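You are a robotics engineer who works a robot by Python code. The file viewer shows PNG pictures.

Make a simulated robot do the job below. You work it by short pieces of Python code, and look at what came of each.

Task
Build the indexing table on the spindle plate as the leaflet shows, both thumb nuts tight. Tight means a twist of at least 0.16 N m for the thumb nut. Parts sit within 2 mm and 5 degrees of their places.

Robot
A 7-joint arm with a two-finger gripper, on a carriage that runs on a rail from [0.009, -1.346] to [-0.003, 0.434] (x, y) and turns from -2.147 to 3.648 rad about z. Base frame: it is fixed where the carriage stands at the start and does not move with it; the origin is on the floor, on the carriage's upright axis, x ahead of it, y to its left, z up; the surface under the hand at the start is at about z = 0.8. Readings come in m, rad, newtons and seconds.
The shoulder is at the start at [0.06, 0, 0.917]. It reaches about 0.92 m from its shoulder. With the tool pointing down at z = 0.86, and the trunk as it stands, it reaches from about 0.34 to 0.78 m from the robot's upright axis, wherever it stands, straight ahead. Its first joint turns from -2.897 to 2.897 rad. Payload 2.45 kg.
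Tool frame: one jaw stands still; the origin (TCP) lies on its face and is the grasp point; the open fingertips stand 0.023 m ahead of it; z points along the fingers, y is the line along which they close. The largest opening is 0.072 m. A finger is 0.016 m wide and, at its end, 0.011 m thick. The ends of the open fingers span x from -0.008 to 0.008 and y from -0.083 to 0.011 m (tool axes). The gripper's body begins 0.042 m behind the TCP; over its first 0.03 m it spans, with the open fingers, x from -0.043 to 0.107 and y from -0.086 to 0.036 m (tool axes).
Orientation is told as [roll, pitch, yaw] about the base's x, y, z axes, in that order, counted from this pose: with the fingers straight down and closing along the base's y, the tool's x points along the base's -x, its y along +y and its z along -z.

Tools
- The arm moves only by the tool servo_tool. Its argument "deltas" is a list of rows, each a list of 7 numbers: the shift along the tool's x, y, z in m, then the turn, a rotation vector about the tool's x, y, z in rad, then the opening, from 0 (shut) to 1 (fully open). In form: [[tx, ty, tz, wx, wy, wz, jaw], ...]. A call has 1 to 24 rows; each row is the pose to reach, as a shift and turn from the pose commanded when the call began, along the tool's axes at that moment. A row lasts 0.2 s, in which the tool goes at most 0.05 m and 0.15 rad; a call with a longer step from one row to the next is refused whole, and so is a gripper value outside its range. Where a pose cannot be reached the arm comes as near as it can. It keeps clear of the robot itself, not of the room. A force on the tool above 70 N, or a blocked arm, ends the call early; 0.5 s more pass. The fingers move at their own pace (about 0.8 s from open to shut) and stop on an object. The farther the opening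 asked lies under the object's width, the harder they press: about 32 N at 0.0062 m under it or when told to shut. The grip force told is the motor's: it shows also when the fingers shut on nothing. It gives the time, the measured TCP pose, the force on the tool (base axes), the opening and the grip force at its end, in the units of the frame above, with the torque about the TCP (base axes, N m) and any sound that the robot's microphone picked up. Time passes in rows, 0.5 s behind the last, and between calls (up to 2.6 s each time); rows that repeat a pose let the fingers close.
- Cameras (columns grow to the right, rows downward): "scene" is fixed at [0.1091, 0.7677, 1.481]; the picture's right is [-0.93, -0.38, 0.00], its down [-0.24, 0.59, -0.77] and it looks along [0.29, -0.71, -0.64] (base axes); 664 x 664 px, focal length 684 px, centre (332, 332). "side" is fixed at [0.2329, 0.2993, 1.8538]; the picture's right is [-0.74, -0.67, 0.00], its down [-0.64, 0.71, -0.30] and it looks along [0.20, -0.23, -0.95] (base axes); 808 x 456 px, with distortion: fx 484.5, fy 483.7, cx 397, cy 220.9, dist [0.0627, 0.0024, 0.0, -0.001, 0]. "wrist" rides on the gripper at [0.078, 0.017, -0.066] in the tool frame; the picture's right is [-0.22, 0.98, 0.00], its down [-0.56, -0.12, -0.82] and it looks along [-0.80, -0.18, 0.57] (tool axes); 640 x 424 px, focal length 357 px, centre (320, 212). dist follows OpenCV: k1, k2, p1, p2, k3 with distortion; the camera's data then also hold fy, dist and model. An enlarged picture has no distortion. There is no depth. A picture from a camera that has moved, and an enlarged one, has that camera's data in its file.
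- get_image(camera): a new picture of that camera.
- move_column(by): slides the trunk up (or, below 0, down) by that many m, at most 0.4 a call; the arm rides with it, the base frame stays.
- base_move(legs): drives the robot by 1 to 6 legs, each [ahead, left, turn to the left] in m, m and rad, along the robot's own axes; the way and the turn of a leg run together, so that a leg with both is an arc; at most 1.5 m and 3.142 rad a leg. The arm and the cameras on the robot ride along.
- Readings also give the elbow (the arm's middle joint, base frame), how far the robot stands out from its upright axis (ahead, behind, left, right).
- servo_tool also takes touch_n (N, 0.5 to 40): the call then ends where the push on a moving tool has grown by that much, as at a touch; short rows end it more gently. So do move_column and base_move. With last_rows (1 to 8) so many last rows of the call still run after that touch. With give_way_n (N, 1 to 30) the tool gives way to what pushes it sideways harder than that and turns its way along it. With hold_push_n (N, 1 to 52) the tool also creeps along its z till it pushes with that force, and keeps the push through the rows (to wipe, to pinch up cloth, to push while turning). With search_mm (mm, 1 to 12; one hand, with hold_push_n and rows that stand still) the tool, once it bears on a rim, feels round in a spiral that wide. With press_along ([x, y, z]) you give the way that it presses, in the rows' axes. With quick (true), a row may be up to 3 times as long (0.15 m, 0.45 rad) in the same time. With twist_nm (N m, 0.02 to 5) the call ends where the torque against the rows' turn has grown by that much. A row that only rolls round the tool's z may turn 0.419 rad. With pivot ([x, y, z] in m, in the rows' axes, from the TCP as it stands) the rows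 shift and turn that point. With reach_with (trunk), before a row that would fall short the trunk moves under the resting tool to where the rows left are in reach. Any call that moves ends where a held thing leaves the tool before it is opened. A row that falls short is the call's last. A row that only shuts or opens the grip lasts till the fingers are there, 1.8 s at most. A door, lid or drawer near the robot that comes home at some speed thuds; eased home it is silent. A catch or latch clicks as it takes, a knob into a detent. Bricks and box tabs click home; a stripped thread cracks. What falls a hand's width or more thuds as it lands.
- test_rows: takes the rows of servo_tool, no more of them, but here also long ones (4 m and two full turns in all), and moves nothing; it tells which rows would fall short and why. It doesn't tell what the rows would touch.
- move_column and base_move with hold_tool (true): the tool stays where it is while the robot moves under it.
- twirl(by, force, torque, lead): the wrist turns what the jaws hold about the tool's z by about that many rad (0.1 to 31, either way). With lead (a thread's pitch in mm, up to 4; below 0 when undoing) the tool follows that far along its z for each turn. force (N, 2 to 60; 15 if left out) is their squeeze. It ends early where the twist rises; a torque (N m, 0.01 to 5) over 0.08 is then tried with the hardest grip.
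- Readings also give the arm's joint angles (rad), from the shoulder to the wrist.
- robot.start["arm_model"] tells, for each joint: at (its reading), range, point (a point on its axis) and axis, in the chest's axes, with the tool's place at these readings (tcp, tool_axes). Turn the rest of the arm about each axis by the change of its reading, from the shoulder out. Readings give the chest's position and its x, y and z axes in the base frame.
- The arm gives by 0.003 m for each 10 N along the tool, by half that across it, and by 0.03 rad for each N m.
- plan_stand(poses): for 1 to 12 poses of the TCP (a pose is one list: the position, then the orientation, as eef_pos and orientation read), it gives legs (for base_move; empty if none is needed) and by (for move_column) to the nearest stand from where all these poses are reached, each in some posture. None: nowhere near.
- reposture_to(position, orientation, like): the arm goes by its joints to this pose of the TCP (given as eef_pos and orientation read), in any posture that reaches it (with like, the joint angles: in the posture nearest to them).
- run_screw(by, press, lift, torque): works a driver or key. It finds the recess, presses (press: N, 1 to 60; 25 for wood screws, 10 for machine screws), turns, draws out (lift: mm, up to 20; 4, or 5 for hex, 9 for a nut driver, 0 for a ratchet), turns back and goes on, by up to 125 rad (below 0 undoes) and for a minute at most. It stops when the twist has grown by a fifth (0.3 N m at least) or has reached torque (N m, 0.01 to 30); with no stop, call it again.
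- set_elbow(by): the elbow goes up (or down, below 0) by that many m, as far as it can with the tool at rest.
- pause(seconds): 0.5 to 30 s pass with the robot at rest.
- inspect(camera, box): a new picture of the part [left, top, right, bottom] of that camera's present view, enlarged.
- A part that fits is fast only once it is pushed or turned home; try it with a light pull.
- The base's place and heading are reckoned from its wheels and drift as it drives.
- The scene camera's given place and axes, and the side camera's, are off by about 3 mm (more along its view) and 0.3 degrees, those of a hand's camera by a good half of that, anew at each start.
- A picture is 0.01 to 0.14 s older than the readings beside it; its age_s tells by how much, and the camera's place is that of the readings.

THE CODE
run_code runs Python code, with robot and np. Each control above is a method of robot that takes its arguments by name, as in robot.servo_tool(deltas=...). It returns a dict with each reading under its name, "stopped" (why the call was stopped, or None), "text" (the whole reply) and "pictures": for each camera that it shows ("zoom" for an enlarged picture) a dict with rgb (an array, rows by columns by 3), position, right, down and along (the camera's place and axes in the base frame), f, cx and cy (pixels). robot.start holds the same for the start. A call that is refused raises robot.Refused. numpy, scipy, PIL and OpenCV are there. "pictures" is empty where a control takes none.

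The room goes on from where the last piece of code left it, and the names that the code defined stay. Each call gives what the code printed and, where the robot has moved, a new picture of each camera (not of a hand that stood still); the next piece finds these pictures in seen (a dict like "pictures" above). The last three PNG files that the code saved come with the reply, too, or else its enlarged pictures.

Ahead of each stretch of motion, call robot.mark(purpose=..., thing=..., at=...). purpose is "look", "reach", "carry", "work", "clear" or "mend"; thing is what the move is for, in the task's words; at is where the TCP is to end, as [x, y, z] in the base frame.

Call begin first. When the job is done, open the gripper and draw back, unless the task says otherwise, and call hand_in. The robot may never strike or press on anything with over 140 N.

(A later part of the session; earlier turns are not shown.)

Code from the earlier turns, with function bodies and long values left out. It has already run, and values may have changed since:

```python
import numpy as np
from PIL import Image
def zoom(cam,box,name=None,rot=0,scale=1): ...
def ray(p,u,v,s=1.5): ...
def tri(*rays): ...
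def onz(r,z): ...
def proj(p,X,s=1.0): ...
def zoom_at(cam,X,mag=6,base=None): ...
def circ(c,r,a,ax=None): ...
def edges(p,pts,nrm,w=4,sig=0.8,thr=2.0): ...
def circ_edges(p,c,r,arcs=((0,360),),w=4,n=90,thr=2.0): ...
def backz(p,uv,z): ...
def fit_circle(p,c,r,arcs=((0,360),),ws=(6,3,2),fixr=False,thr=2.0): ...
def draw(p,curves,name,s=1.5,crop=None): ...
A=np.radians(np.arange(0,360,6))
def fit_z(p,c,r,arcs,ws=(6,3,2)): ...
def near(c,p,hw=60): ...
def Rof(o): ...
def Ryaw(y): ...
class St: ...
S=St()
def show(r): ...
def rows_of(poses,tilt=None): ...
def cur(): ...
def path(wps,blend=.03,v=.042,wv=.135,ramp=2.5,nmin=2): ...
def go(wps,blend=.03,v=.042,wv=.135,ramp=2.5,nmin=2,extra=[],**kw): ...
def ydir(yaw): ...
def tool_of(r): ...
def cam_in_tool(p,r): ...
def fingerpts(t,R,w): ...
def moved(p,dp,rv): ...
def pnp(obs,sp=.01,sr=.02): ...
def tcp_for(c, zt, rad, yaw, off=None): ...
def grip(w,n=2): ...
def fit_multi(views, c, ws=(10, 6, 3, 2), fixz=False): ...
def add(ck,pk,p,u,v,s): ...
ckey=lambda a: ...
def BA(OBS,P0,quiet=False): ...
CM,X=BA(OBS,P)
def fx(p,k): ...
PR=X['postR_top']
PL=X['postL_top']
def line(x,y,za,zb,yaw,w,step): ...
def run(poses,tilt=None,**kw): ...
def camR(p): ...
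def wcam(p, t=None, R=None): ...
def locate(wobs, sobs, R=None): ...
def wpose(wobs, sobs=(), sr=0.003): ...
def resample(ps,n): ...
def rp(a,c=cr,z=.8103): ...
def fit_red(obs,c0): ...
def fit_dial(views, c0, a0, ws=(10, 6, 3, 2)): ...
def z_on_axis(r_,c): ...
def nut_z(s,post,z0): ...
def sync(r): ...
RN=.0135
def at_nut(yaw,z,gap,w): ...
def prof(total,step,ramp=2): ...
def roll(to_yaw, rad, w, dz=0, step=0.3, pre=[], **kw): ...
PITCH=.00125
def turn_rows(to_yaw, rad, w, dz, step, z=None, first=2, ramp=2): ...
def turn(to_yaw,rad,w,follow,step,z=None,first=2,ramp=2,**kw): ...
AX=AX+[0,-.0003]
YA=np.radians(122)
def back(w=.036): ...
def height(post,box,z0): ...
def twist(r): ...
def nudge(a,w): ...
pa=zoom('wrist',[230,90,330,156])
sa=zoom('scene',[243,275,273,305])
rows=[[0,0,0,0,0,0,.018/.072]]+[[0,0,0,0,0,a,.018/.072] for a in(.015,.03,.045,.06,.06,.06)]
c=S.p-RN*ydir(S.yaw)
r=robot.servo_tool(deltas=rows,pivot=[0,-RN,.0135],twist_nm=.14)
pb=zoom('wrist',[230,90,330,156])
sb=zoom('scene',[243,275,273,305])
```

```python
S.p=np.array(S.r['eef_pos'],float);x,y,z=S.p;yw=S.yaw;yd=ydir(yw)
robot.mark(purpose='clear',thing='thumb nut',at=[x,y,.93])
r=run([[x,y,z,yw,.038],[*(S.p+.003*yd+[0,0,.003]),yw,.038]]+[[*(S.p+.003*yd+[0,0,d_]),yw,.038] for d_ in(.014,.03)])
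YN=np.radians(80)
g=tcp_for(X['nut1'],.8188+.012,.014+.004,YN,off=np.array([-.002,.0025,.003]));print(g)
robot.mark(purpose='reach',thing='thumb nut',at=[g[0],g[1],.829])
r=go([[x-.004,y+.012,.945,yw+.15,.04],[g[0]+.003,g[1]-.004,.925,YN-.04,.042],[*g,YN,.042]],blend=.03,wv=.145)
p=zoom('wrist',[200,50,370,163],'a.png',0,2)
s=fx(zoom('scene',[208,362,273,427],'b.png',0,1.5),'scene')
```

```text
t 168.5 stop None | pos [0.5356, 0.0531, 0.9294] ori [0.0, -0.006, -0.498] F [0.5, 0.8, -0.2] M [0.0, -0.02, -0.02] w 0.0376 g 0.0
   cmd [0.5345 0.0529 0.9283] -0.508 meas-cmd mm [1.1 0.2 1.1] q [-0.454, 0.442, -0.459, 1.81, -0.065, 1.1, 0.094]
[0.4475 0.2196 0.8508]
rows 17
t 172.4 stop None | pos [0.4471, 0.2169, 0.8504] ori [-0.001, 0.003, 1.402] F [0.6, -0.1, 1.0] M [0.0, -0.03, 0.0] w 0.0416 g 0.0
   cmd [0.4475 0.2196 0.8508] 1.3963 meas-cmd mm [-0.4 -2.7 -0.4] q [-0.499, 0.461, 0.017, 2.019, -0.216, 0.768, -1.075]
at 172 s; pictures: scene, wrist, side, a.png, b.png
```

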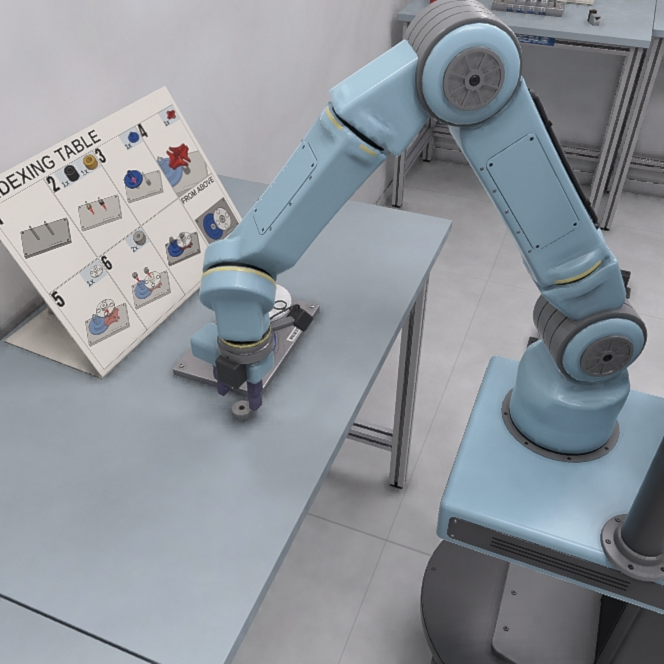

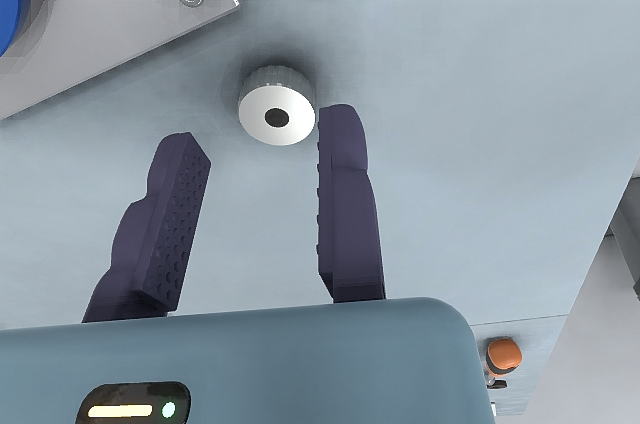

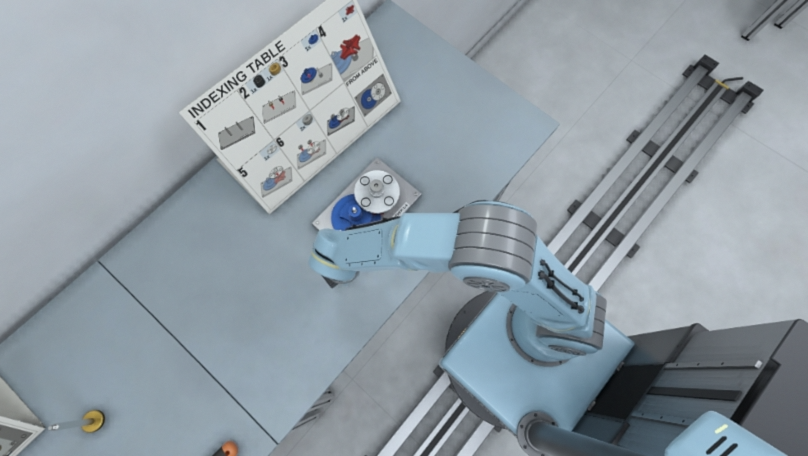

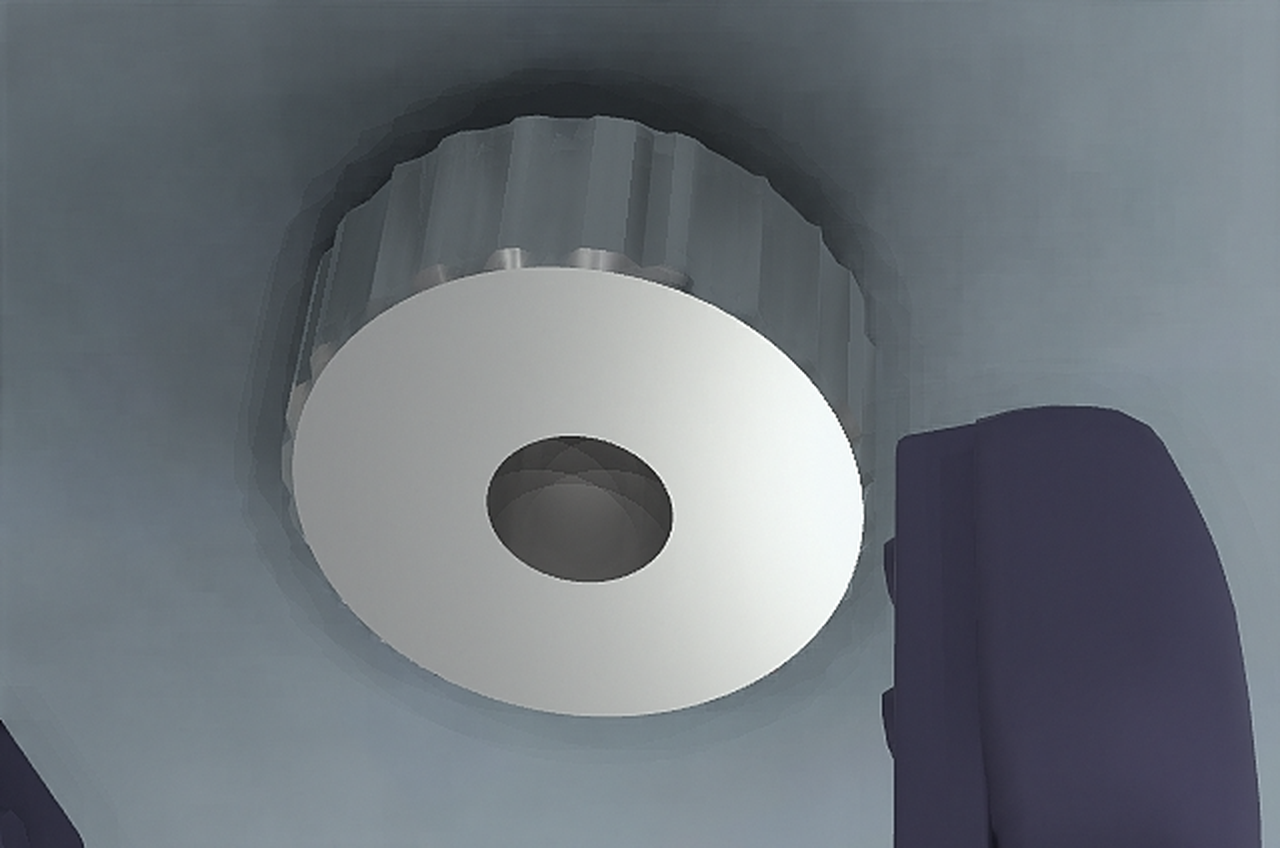

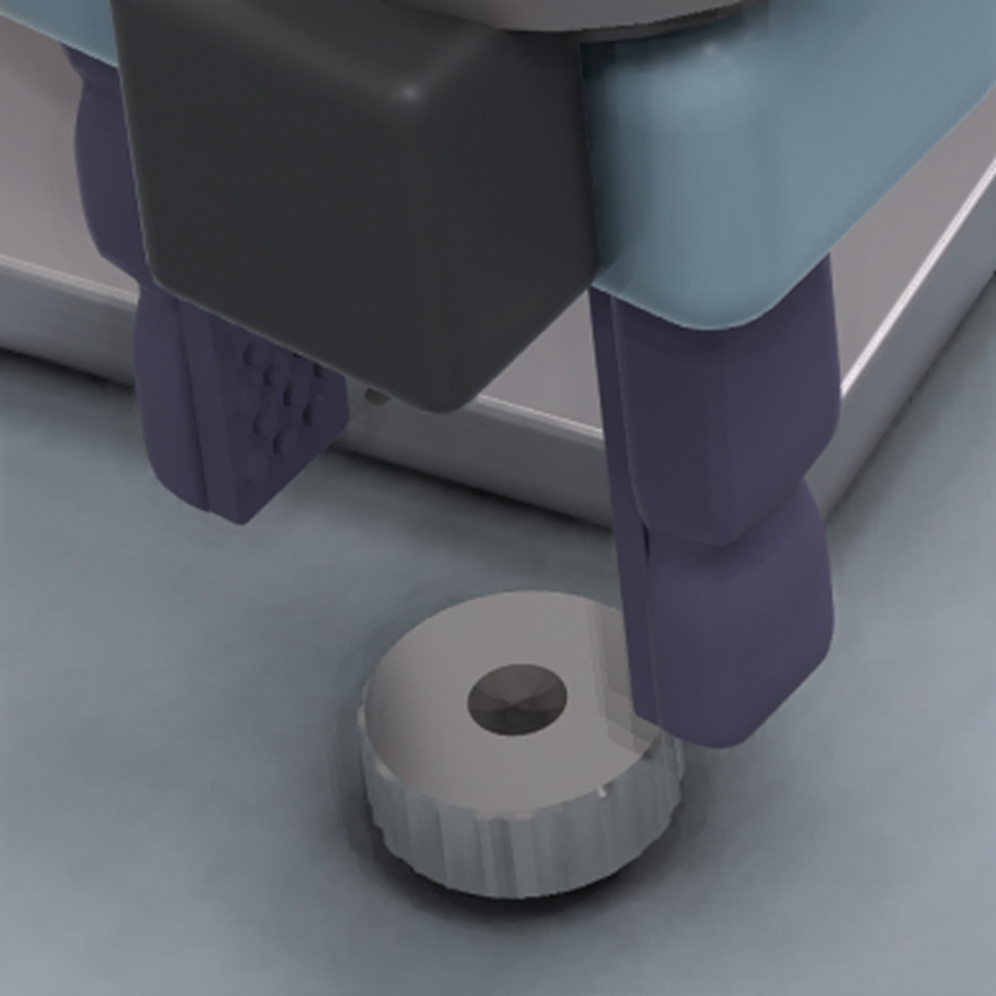

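```python
S.yaw+=.007;S.R=Ryaw(S.yaw);YN=S.yaw;S.p=S.p+[-.0005,-.0015,0]
t,R=wpose([(p,X['nut1'],580,510,2)],[(s,[-.008,.0003,.023],636,712,1.5),(s,[-.008,-.0430,.023],243,525,1.5),(s,[.008,-.0430,.023],349,421,1.5)])
nt=R.T@(X['nut1']-t);print('nut in tool',nt*1000)
assert abs(nt[0])<.005 and abs(nt[1]+.018)<.004 and abs(nt[2]-.035)<.004
g=S.p+S.R@np.array([nt[0],nt[1]+.0150,nt[2]-.0132])
r=go([[g[0],g[1],g[2]+.012,YN,.039],[*g,YN,.037]],blend=.005,v=.014,ramp=1.5,extra=[[*g,YN,.0215]]*2)
if r['stopped'] is None and .024<r['gripper_width']<.030:
    AX=AX+(PL-PR)[:2];h=at_nut(YA,.9165,0,.0215);print(h)
    robot.mark(purpose='carry',thing='thumb nut',at=[h[0],h[1],.906])
    r=go([[g[0],g[1],.93,YN,.0215],[h[0],h[1],.94,YA-.03,.0215],h],blend=.04,v=.036,ramp=3)
    p=zoom('wrist',[200,70,370,183],'a.png',0,2)
    s=fx(zoom('scene',[205,275,265,335],'b.png',0,1.5),'scene')
```

```text
tcp [0.4454 0.2192 0.8544] off [-1.5794  1.0875  3.5846] rot [0.0005 0.0005 0.0009] res [0.1  0.13 0.22 0.24]
nut in tool [ -2.7288 -17.6149  35.526 ]
rows 6
t 174.9 stop None | pos [0.4509, 0.2202, 0.8295] ori [-0.001, 0.003, 1.402] F [0.3, 0.0, -0.1] M [-0.01, -0.03, -0.03] w 0.0269 g 31.2
   cmd [0.45   0.2203 0.8285] 1.4033 meas-cmd mm [ 0.9 -0.1  1. ] q [-0.499, 0.508, 0.019, 2.023, -0.204, 0.71, -1.052]
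[np.float64(0.5161223150362435), np.float64(0.10047095381312297), 0.9165, np.float64(2.129301687433082), 0.0215]
rows 11
t 177.5 stop None | pos [0.5169, 0.1004, 0.9183] ori [-0.001, 0.007, 2.129] F [0.7, 0.2, -0.9] M [0.02, 0.0, 0.03] w 0.0269 g 31.1
   cmd [0.5161 0.1005 0.9165] 2.1293 meas-cmd mm [ 0.8 -0.1  1.8] q [-0.106, 0.401, 0.141, 1.866, -0.353, 1.021, -2.115]
at 178 s; pictures: scene, wrist, side, a.png, b.png
```

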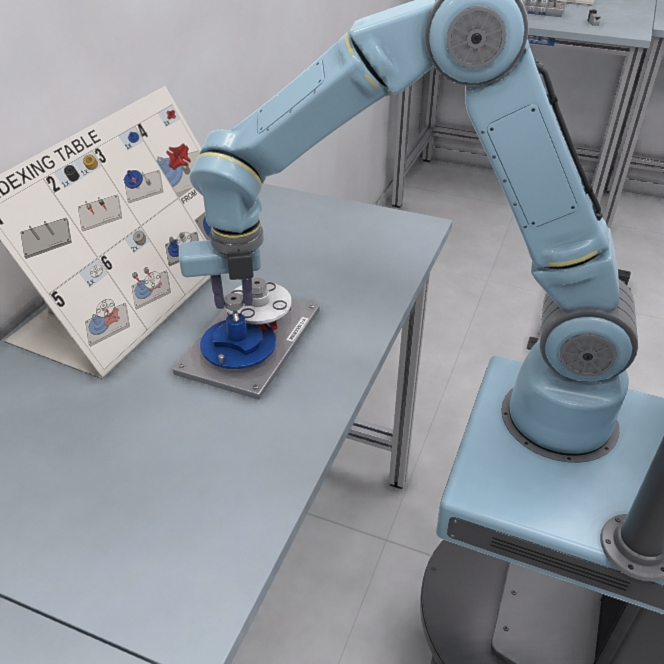

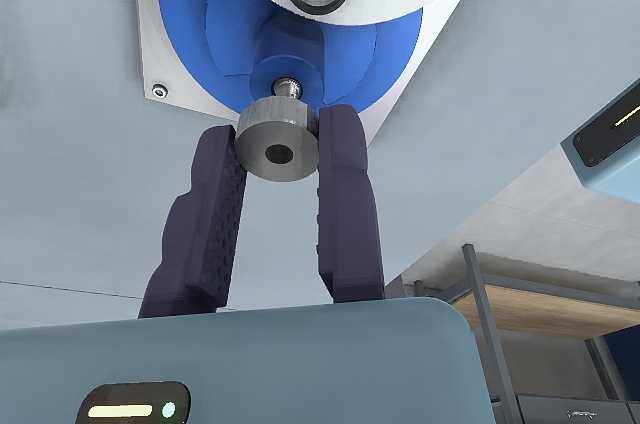

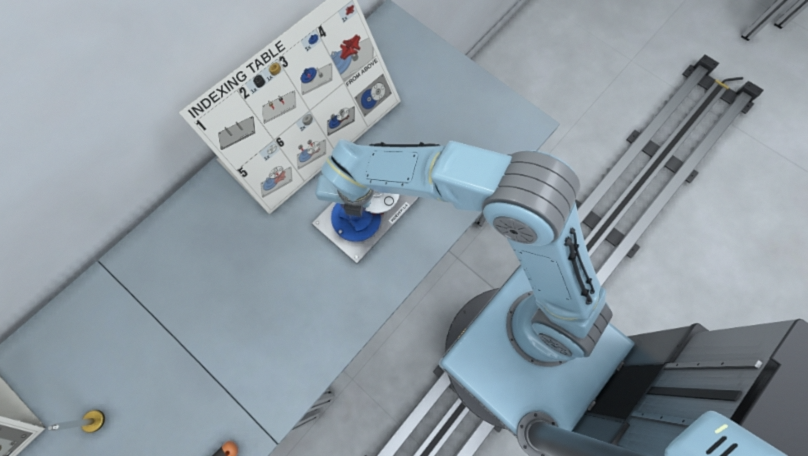

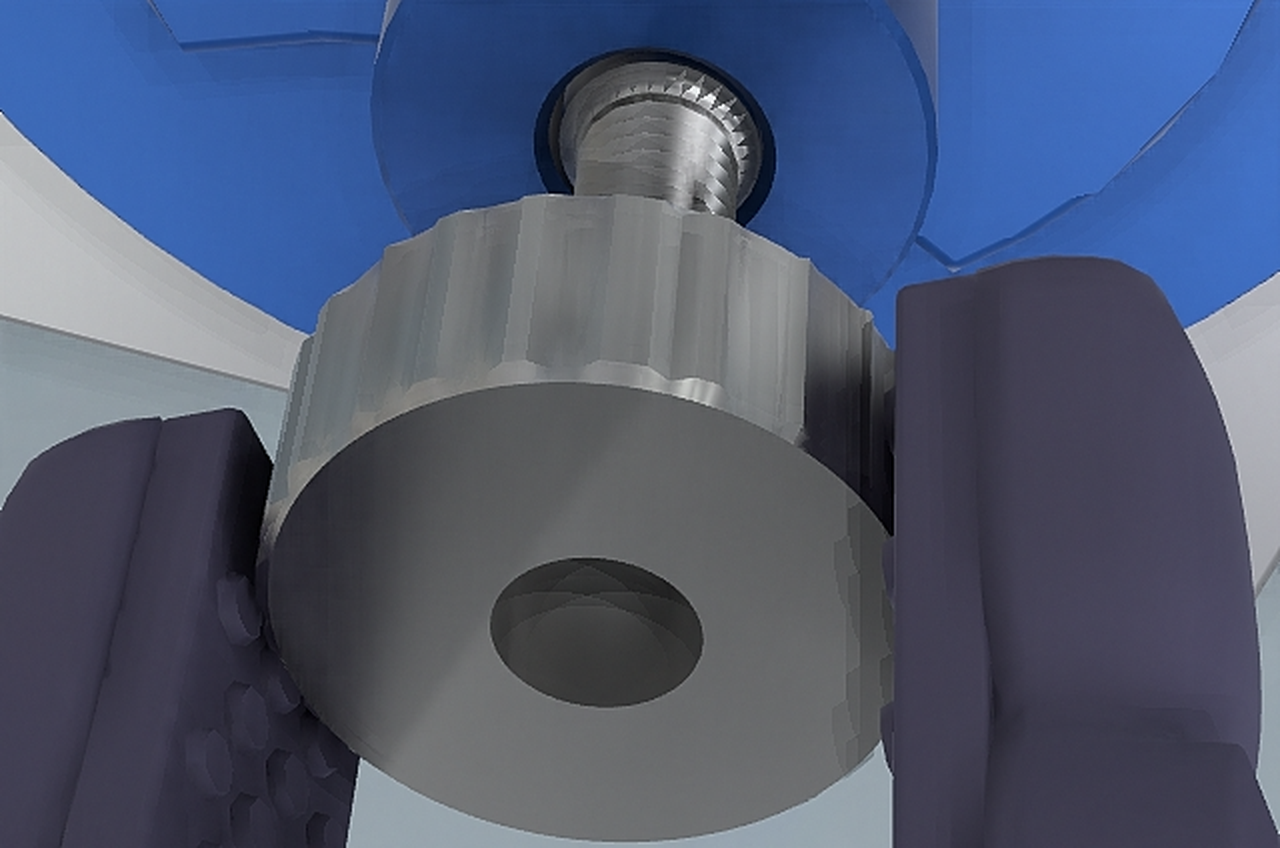

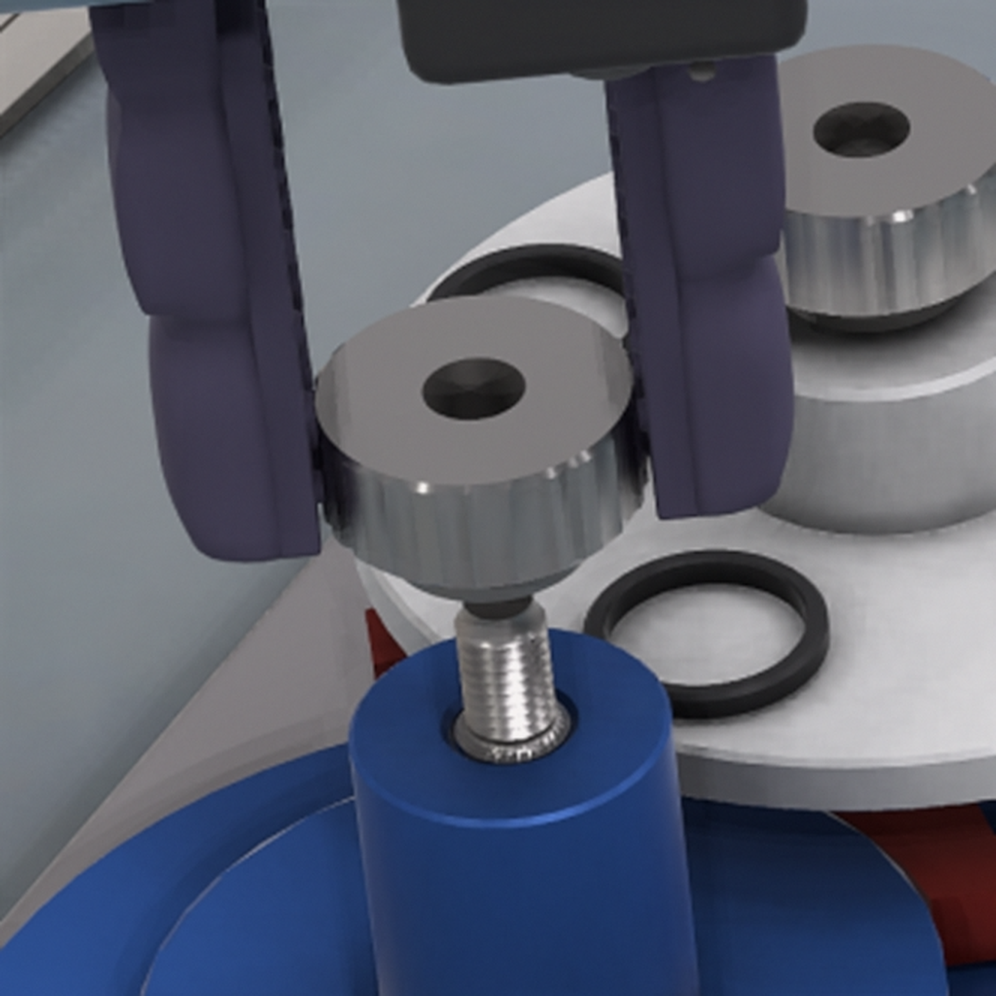

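```python
pb=zoom('wrist',[130,70,190,110],'c.png',0,1)
q0=wcam(pb,S.p+[-.0015,.0015,.0035]);
t,R=wpose([(p,X['postL_sh'],656,149,2),(seen['wrist'],X['s_farL'],160,92.7,1)],[(s,[-.008,.0003,.023],660,520,1.5),(s,[-.008,-.0281,.023],320,554,1.5)])
q=wcam(p,t,R);c0,e=tri(ray(q,597,634,2),ray(s,474,388.5));print(c0,e,'offset mm',(c0-PL)*1000,'tool',R.T@(c0-t)*1000)
draw(q,[circ(c0,.01335,A),circ(X['postL_sh'],.005,A)],'a.png',2)
```

```text
tcp [0.5146 0.1013 0.9207] off [-1.5586  0.7811  4.1884] rot [ 0.001  -0.0061 -0.0059] res [0.3  0.24 0.03 0.16]
[0.527  0.1082 0.9069] [1.9877079540065933e-05, 1.987707954001619e-05] offset mm [ 1.1664 -1.7249 20.9422] tool [  0.6387 -14.1627  13.8793]
at 178 s; pictures: c.png, a.png
```

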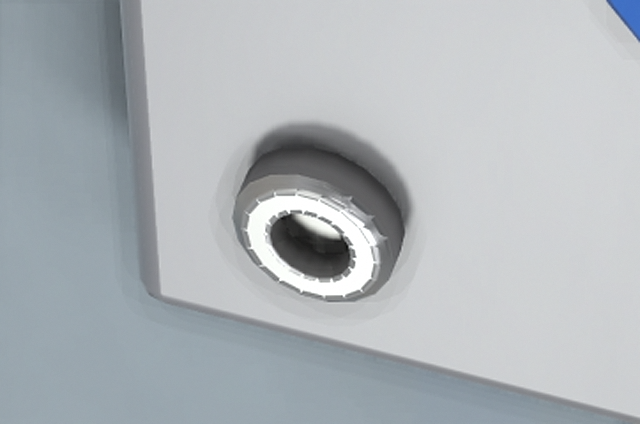

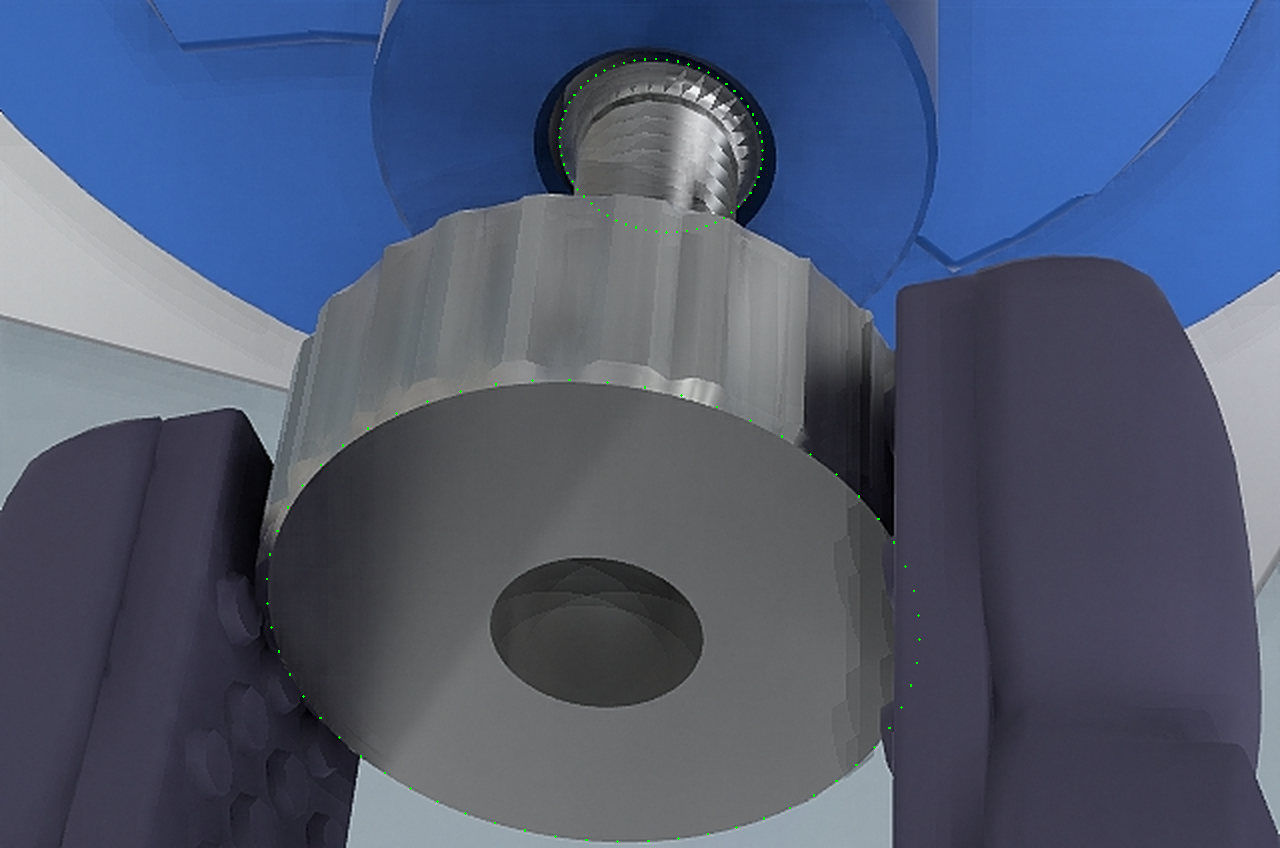

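```python
t,R=wpose([(p,X['postL_sh'],655,149,2),(pb,X['s_farL'],311,246,1)],[(s,[-.008,.0003,.023],660,520,1.5),(s,[-.008,-.0281,.023],320,554,1.5)],sr=.004)
q=wcam(p,t,R);c0,e=tri(ray(q,597,634,2),ray(s,474,388.5));print(c0,e,'offset mm',(c0-PL)*1000,'tool',R.T@(c0-t)*1000)
dxy=-.85*(c0-PL)[:2];assert np.linalg.norm(dxy)<.003
x,y=S.p[:2]+dxy;z0=S.p[2];w=.0215
ps=[[x,y,z0-.002,YA,w]]+line(x,y,z0-.002,z0-.011,YA,w,.0023)+line(x,y,z0-.011,z0-.017,YA,w,.0012)
r=run(ps,touch_n=4);print(z0-S.p[2])
p=zoom('wrist',[200,70,370,183],'a.png',0,2)
s=fx(zoom('scene',[205,275,265,335],'b.png',0,1.5),'scene');print(nut_z(s,PL,.894))
```

```text
tcp [0.5145 0.1013 0.9207] off [-1.5818  0.8657  4.1745] rot [-0.001  -0.0037 -0.0064] res [0.21 0.12 0.06 0.15]
[0.527  0.1082 0.9069] [4.0325122471285545e-05, 4.032512247132737e-05] offset mm [ 1.1425 -1.7238 20.9454] tool [  0.6959 -14.1612  13.8189]
t 179.8 stop stopped in row 9: the force on the tool changed by as much as was asked; the commanded pose now lies on the row's line, as far along as the tool got | pos [0.5164, 0.1008, 0.9052] ori [-0.001, 0.007, 2.127] F [-0.1, -0.3, -0.1] M [0.02, 0.07, -0.01] w 0.0269 g 30.8
   cmd [0.5152 0.1019 0.9052] 2.1293 meas-cmd mm [ 1.2 -1.1  0. ] q [-0.112, 0.419, 0.141, 1.885, -0.346, 0.981, -2.091]
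0.011299999999999977
(np.float64(0.8939571966876375), array(0.0001), 4.116178465840038e-05, [33, 120])
at 180 s; pictures: scene, wrist, side, a.png, b.png
```

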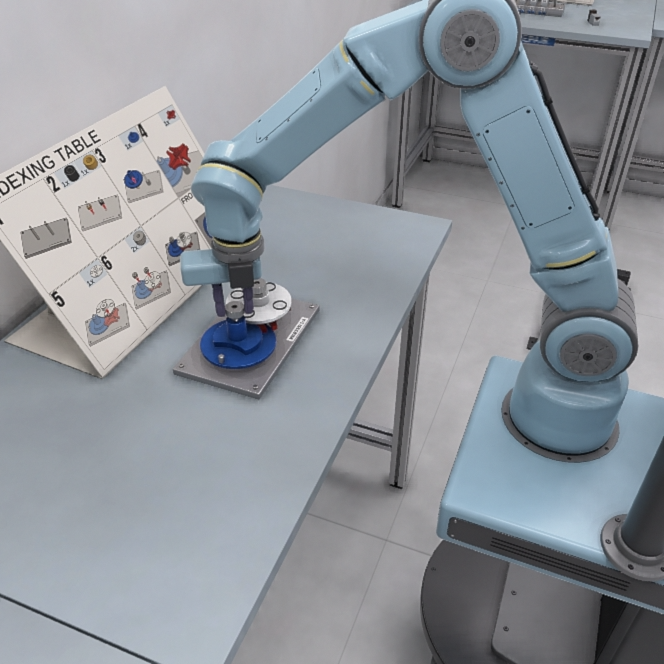

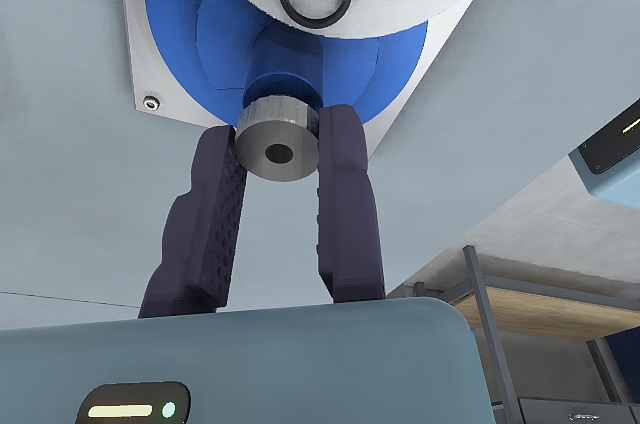

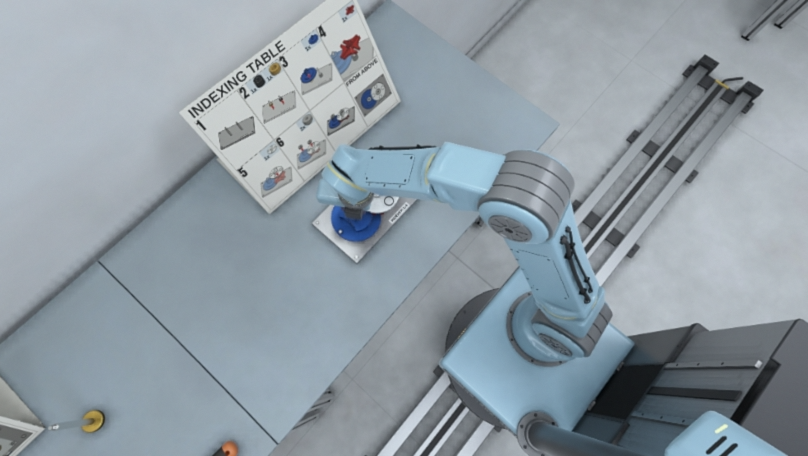

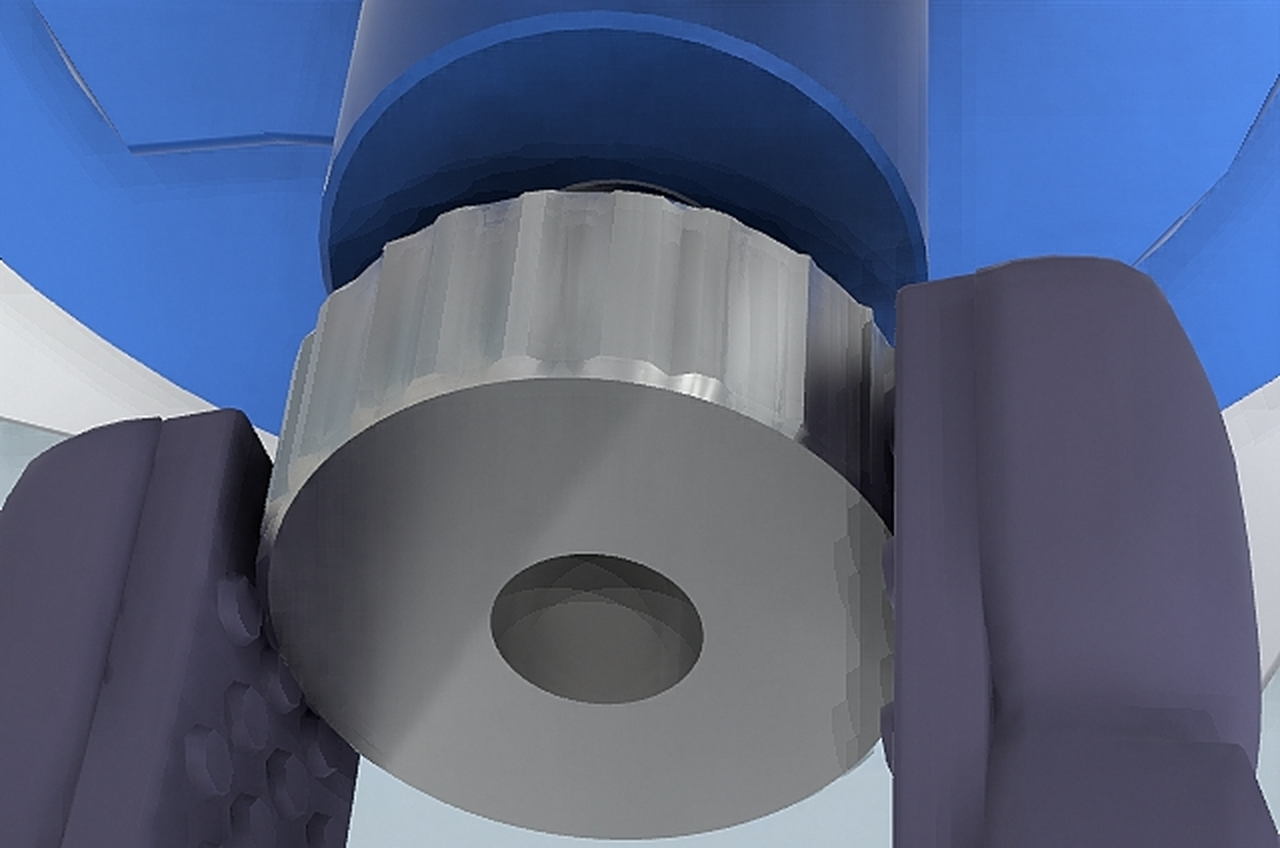

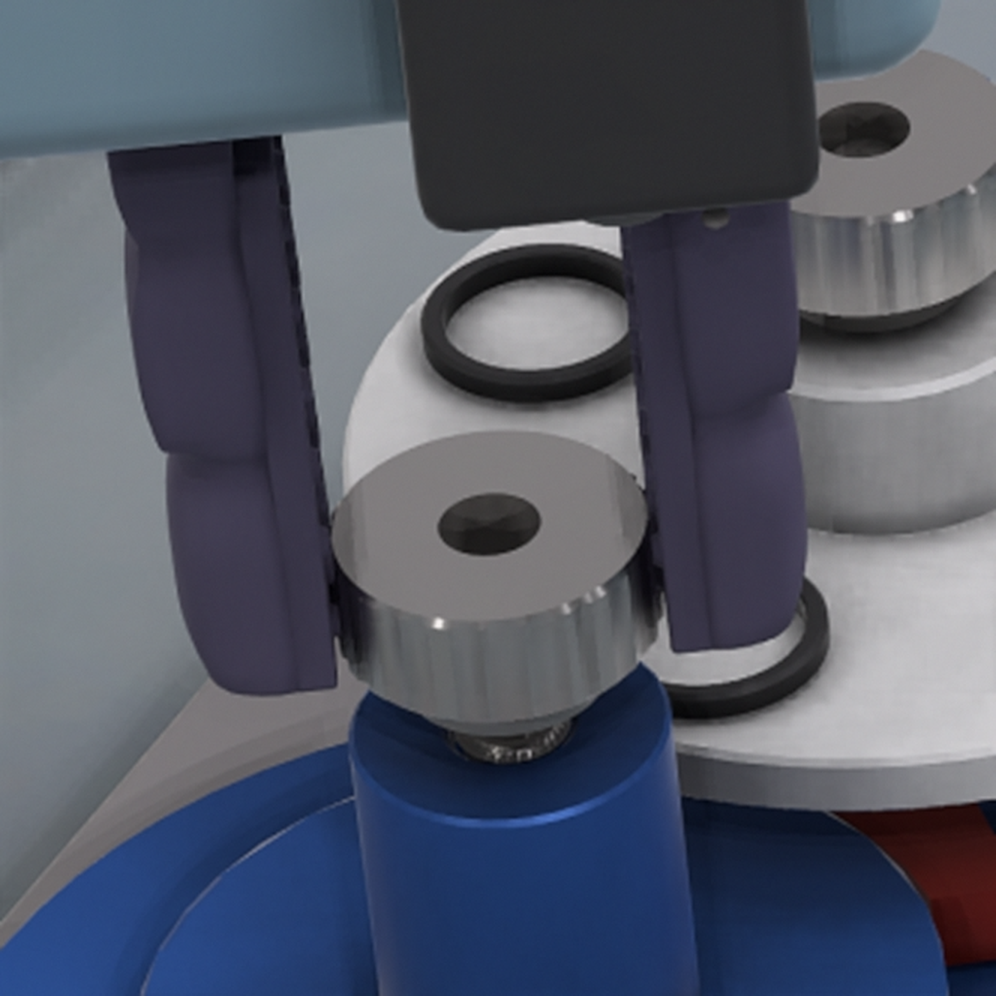

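```python
AX=(S.p-RN*ydir(YA)+S.R@[.0002,0,0])[:2];print(AX);YZ=np.radians(-118)
robot.mark(purpose='work',thing='thumb nut',at=at_nut(YZ,.900,0,0)[:3])
r=turn(YZ,RN,.0215,1,.25,z=S.p[2]-.0004,first=0,quick=True,twist_nm=.15)
if not r['stopped']:
    r=back();zn,s=height(PL,[205,275,265,335],.8931)
    p=zoom('wrist',[180,90,350,203],'a.png',0,2);Image.fromarray(s['rgb']).resize((996,996)).save('b.png')
```

```text
[0.5267 0.1089]
t 186.1 stop None | pos [0.5391, 0.1013, 0.9045] ori [0.006, -0.004, -2.064] F [0.3, -4.2, -0.2] M [0.02, 0.04, 0.08] w 0.0269 g 30.4
   cmd [0.5386 0.1026 0.904 ] -2.0595 meas-cmd mm [ 0.5 -1.3  0.5] q [-0.846, 0.635, -0.929, 1.805, 0.267, 1.178, 1.421]
   twist about nut 0.032
t 189.3 stop None | pos [0.5116, 0.0998, 0.9047] ori [-0.008, 0.007, 2.134] F [0.0, 0.4, -0.2] M [-0.02, 0.0, -0.02] w 0.0358 g 0.1
   cmd [0.5119 0.0996 0.904 ] 2.1293 meas-cmd mm [-0.3  0.2  0.7] q [-0.084, 0.412, 0.175, 1.902, -0.358, 0.965, -2.077]
   twist about nut -0.026
   nut top (np.float64(0.8931419080432729), array(0.0001), 4.1375770187753597e-05, [33, 120])
at 189 s; pictures: scene, wrist, side, a.png, b.png
```

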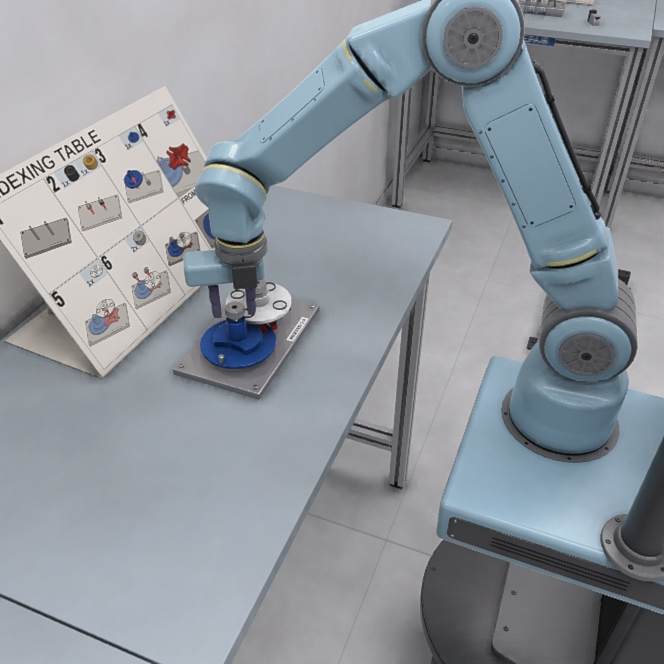

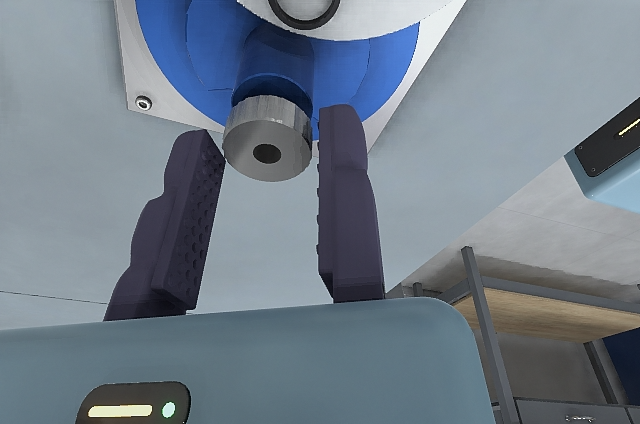

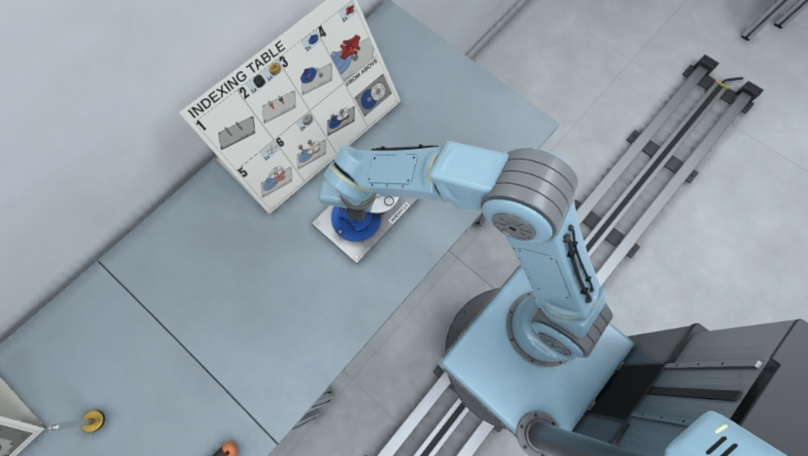

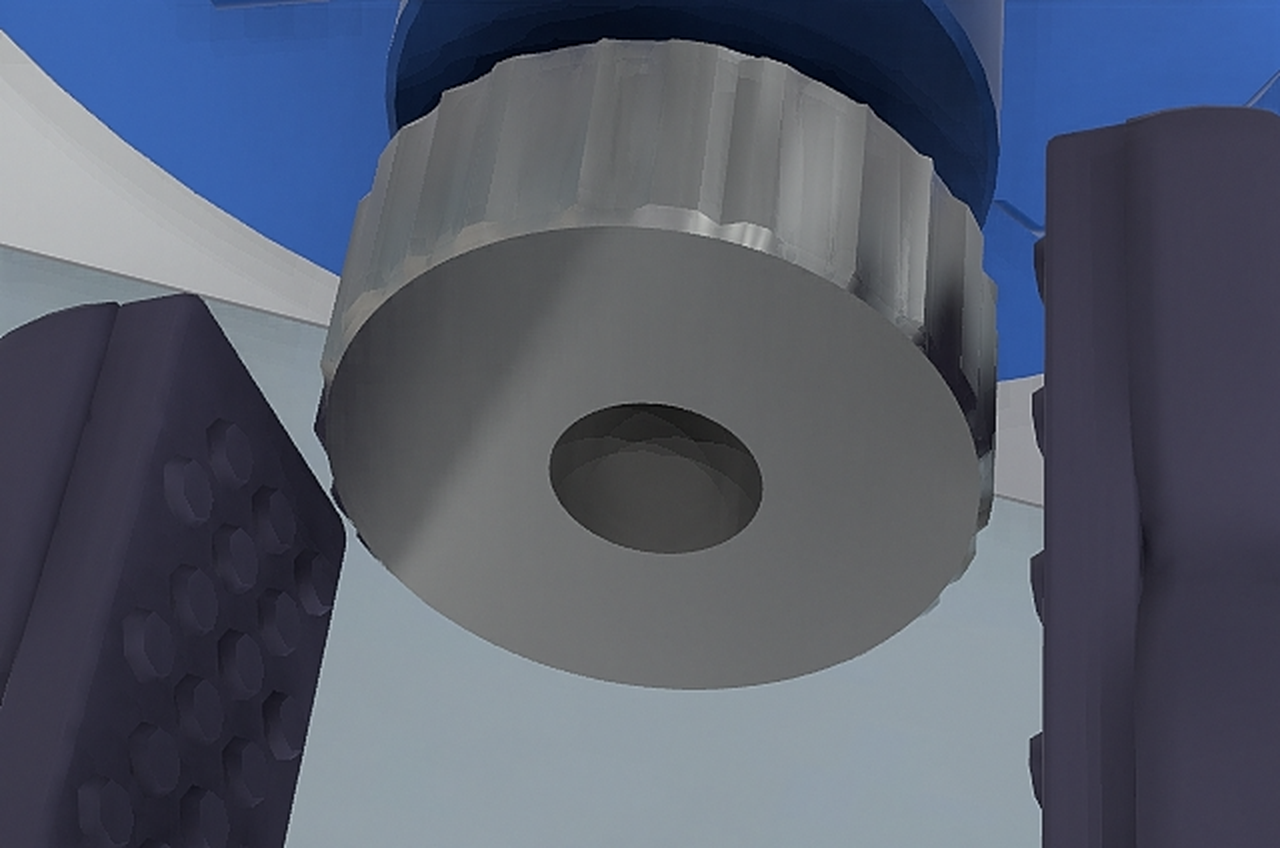

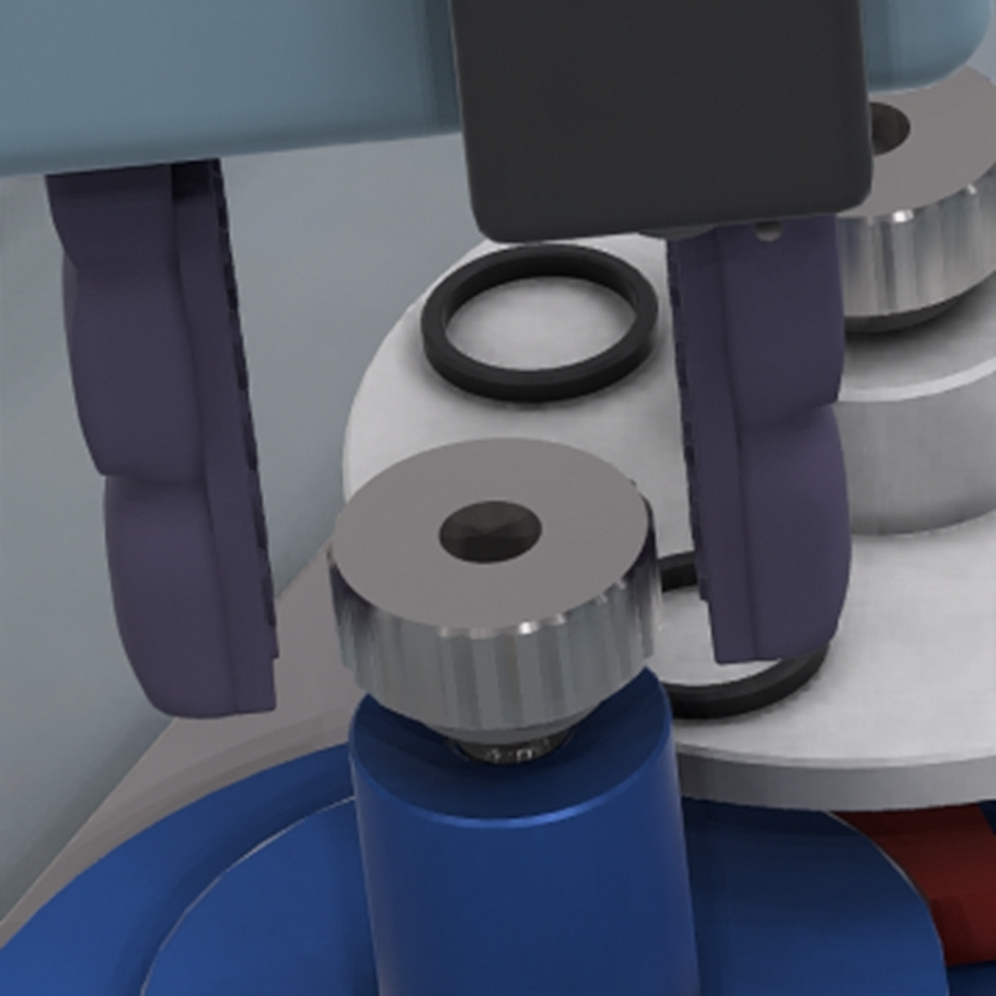

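```python
AX=AX+[.0003,-.0005]
for i in range(4):
    r=turn(YZ,RN,.0235,1,.3,quick=True,twist_nm=.15);zn-=.00083
    if r['stopped']: break
    r=back()
    if r['stopped']: break
    zn,s=height(PL,[205,275,265,335],zn)
print('rad left to 0.8890:',(zn-.8890)/PITCH*2*np.pi)
```

```text
t 195.0 stop None | pos [0.538, 0.1, 0.9041] ori [0.005, -0.005, -2.064] F [-2.2, -3.7, 0.5] M [-0.02, 0.17, 0.09] w 0.027 g 18.3
   cmd [0.5389 0.1021 0.9031] -2.0595 meas-cmd mm [-0.9 -2.1  1. ] q [-0.848, 0.639, -0.934, 1.805, 0.272, 1.18, 1.417]
   twist about nut 0.032
t 198.3 stop None | pos [0.5119, 0.0998, 0.9034] ori [0.001, 0.005, 2.131] F [0.5, 0.3, -0.2] M [-0.01, 0.0, -0.01] w 0.0356 g 0.0
   cmd [0.5122 0.0991 0.9031] 2.1293 meas-cmd mm [-0.3  0.7  0.3] q [-0.094, 0.414, 0.161, 1.902, -0.351, 0.969, -2.086]
   twist about nut -0.01
   nut top (np.float64(0.8923157740809343), array(0.0001), 4.39765338726833e-05, [33, 120])
t 204.4 stop None | pos [0.5383, 0.1006, 0.9034] ori [0.005, -0.005, -2.061] F [-1.1, -5.7, 1.4] M [-0.05, 0.02, 0.05] w 0.0267 g 15.5
   cmd [0.5389 0.1021 0.9023] -2.0595 meas-cmd mm [-0.6 -1.5  1.1] q [-0.845, 0.637, -0.927, 1.805, 0.269, 1.176, 1.419]
   twist about nut -0.025
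t 207.7 stop None | pos [0.514, 0.0994, 0.9009] ori [-0.005, 0.003, 2.135] F [0.6, 0.6, 0.2] M [0.03, 0.0, 0.0] w 0.0355 g 0.0
   cmd [0.5122 0.0991 0.9023] 2.1293 meas-cmd mm [ 1.8  0.3 -1.4] q [-0.079, 0.417, 0.178, 1.901, -0.356, 0.963, -2.08]
   twist about nut -0.003
   nut top (np.float64(0.8914779555171685), array(0.0001), 3.3225111148721745e-05, [33, 120])
t 212.5 stop None | pos [0.5393, 0.1005, 0.9018] ori [0.006, -0.005, -2.055] F [-3.5, -5.3, -0.3] M [-0.15, 0.1, 0.11] w 0.0273 g 18.1
   cmd [0.5389 0.1021 0.9015] -2.0595 meas-cmd mm [ 0.4 -1.6  0.3] q [-0.841, 0.639, -0.922, 1.803, 0.267, 1.176, 1.417]
   twist about nut 0.025
t 215.8 stop None | pos [0.5129, 0.0992, 0.9024] ori [-0.002, 0.002, 2.133] F [-0.3, 0.1, 0.1] M [-0.02, 0.01, 0.01] w 0.0359 g 0.1
   cmd [0.5122 0.0991 0.9015] 2.1293 meas-cmd mm [0.7 0.1 0.9] q [-0.084, 0.417, 0.171, 1.899, -0.353, 0.969, -2.087]
   twist about nut 0.006
   nut top (np.float64(0.8906452880242354), array(0.0001), 3.74501476762901e-05, [33, 120])
t 221.3 stop None | pos [0.5393, 0.1015, 0.9016] ori [0.004, -0.003, -2.06] F [-2.8, -6.3, 0.0] M [-0.08, 0.03, 0.1] w 0.0267 g 15.6
   cmd [0.5389 0.1021 0.9006] -2.0595 meas-cmd mm [ 0.4 -0.6  1. ] q [-0.836, 0.635, -0.913, 1.803, 0.264, 1.173, 1.426]
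   twist about nut 0.007
t 224.4 stop None | pos [0.512, 0.1001, 0.9019] ori [-0.003, 0.004, 2.132] F [-0.4, 0.3, 0.2] M [0.01, -0.03, 0.03] w 0.0355 g 0.0
   cmd [0.5122 0.0991 0.9006] 2.1293 meas-cmd mm [-0.2  1.   1.3] q [-0.077, 0.417, 0.182, 1.902, -0.36, 0.963, -2.075]
   twist about nut 0.022
   nut top (np.float64(0.889824207238728), array(0.0001), 3.8016249914884885e-05, [33, 120])
rad left to 0.8890: 4.142917449957477
at 224 s; pictures: scene, wrist, side, 212_zoom.png, 215_zoom.png, 218_zoom.png
```

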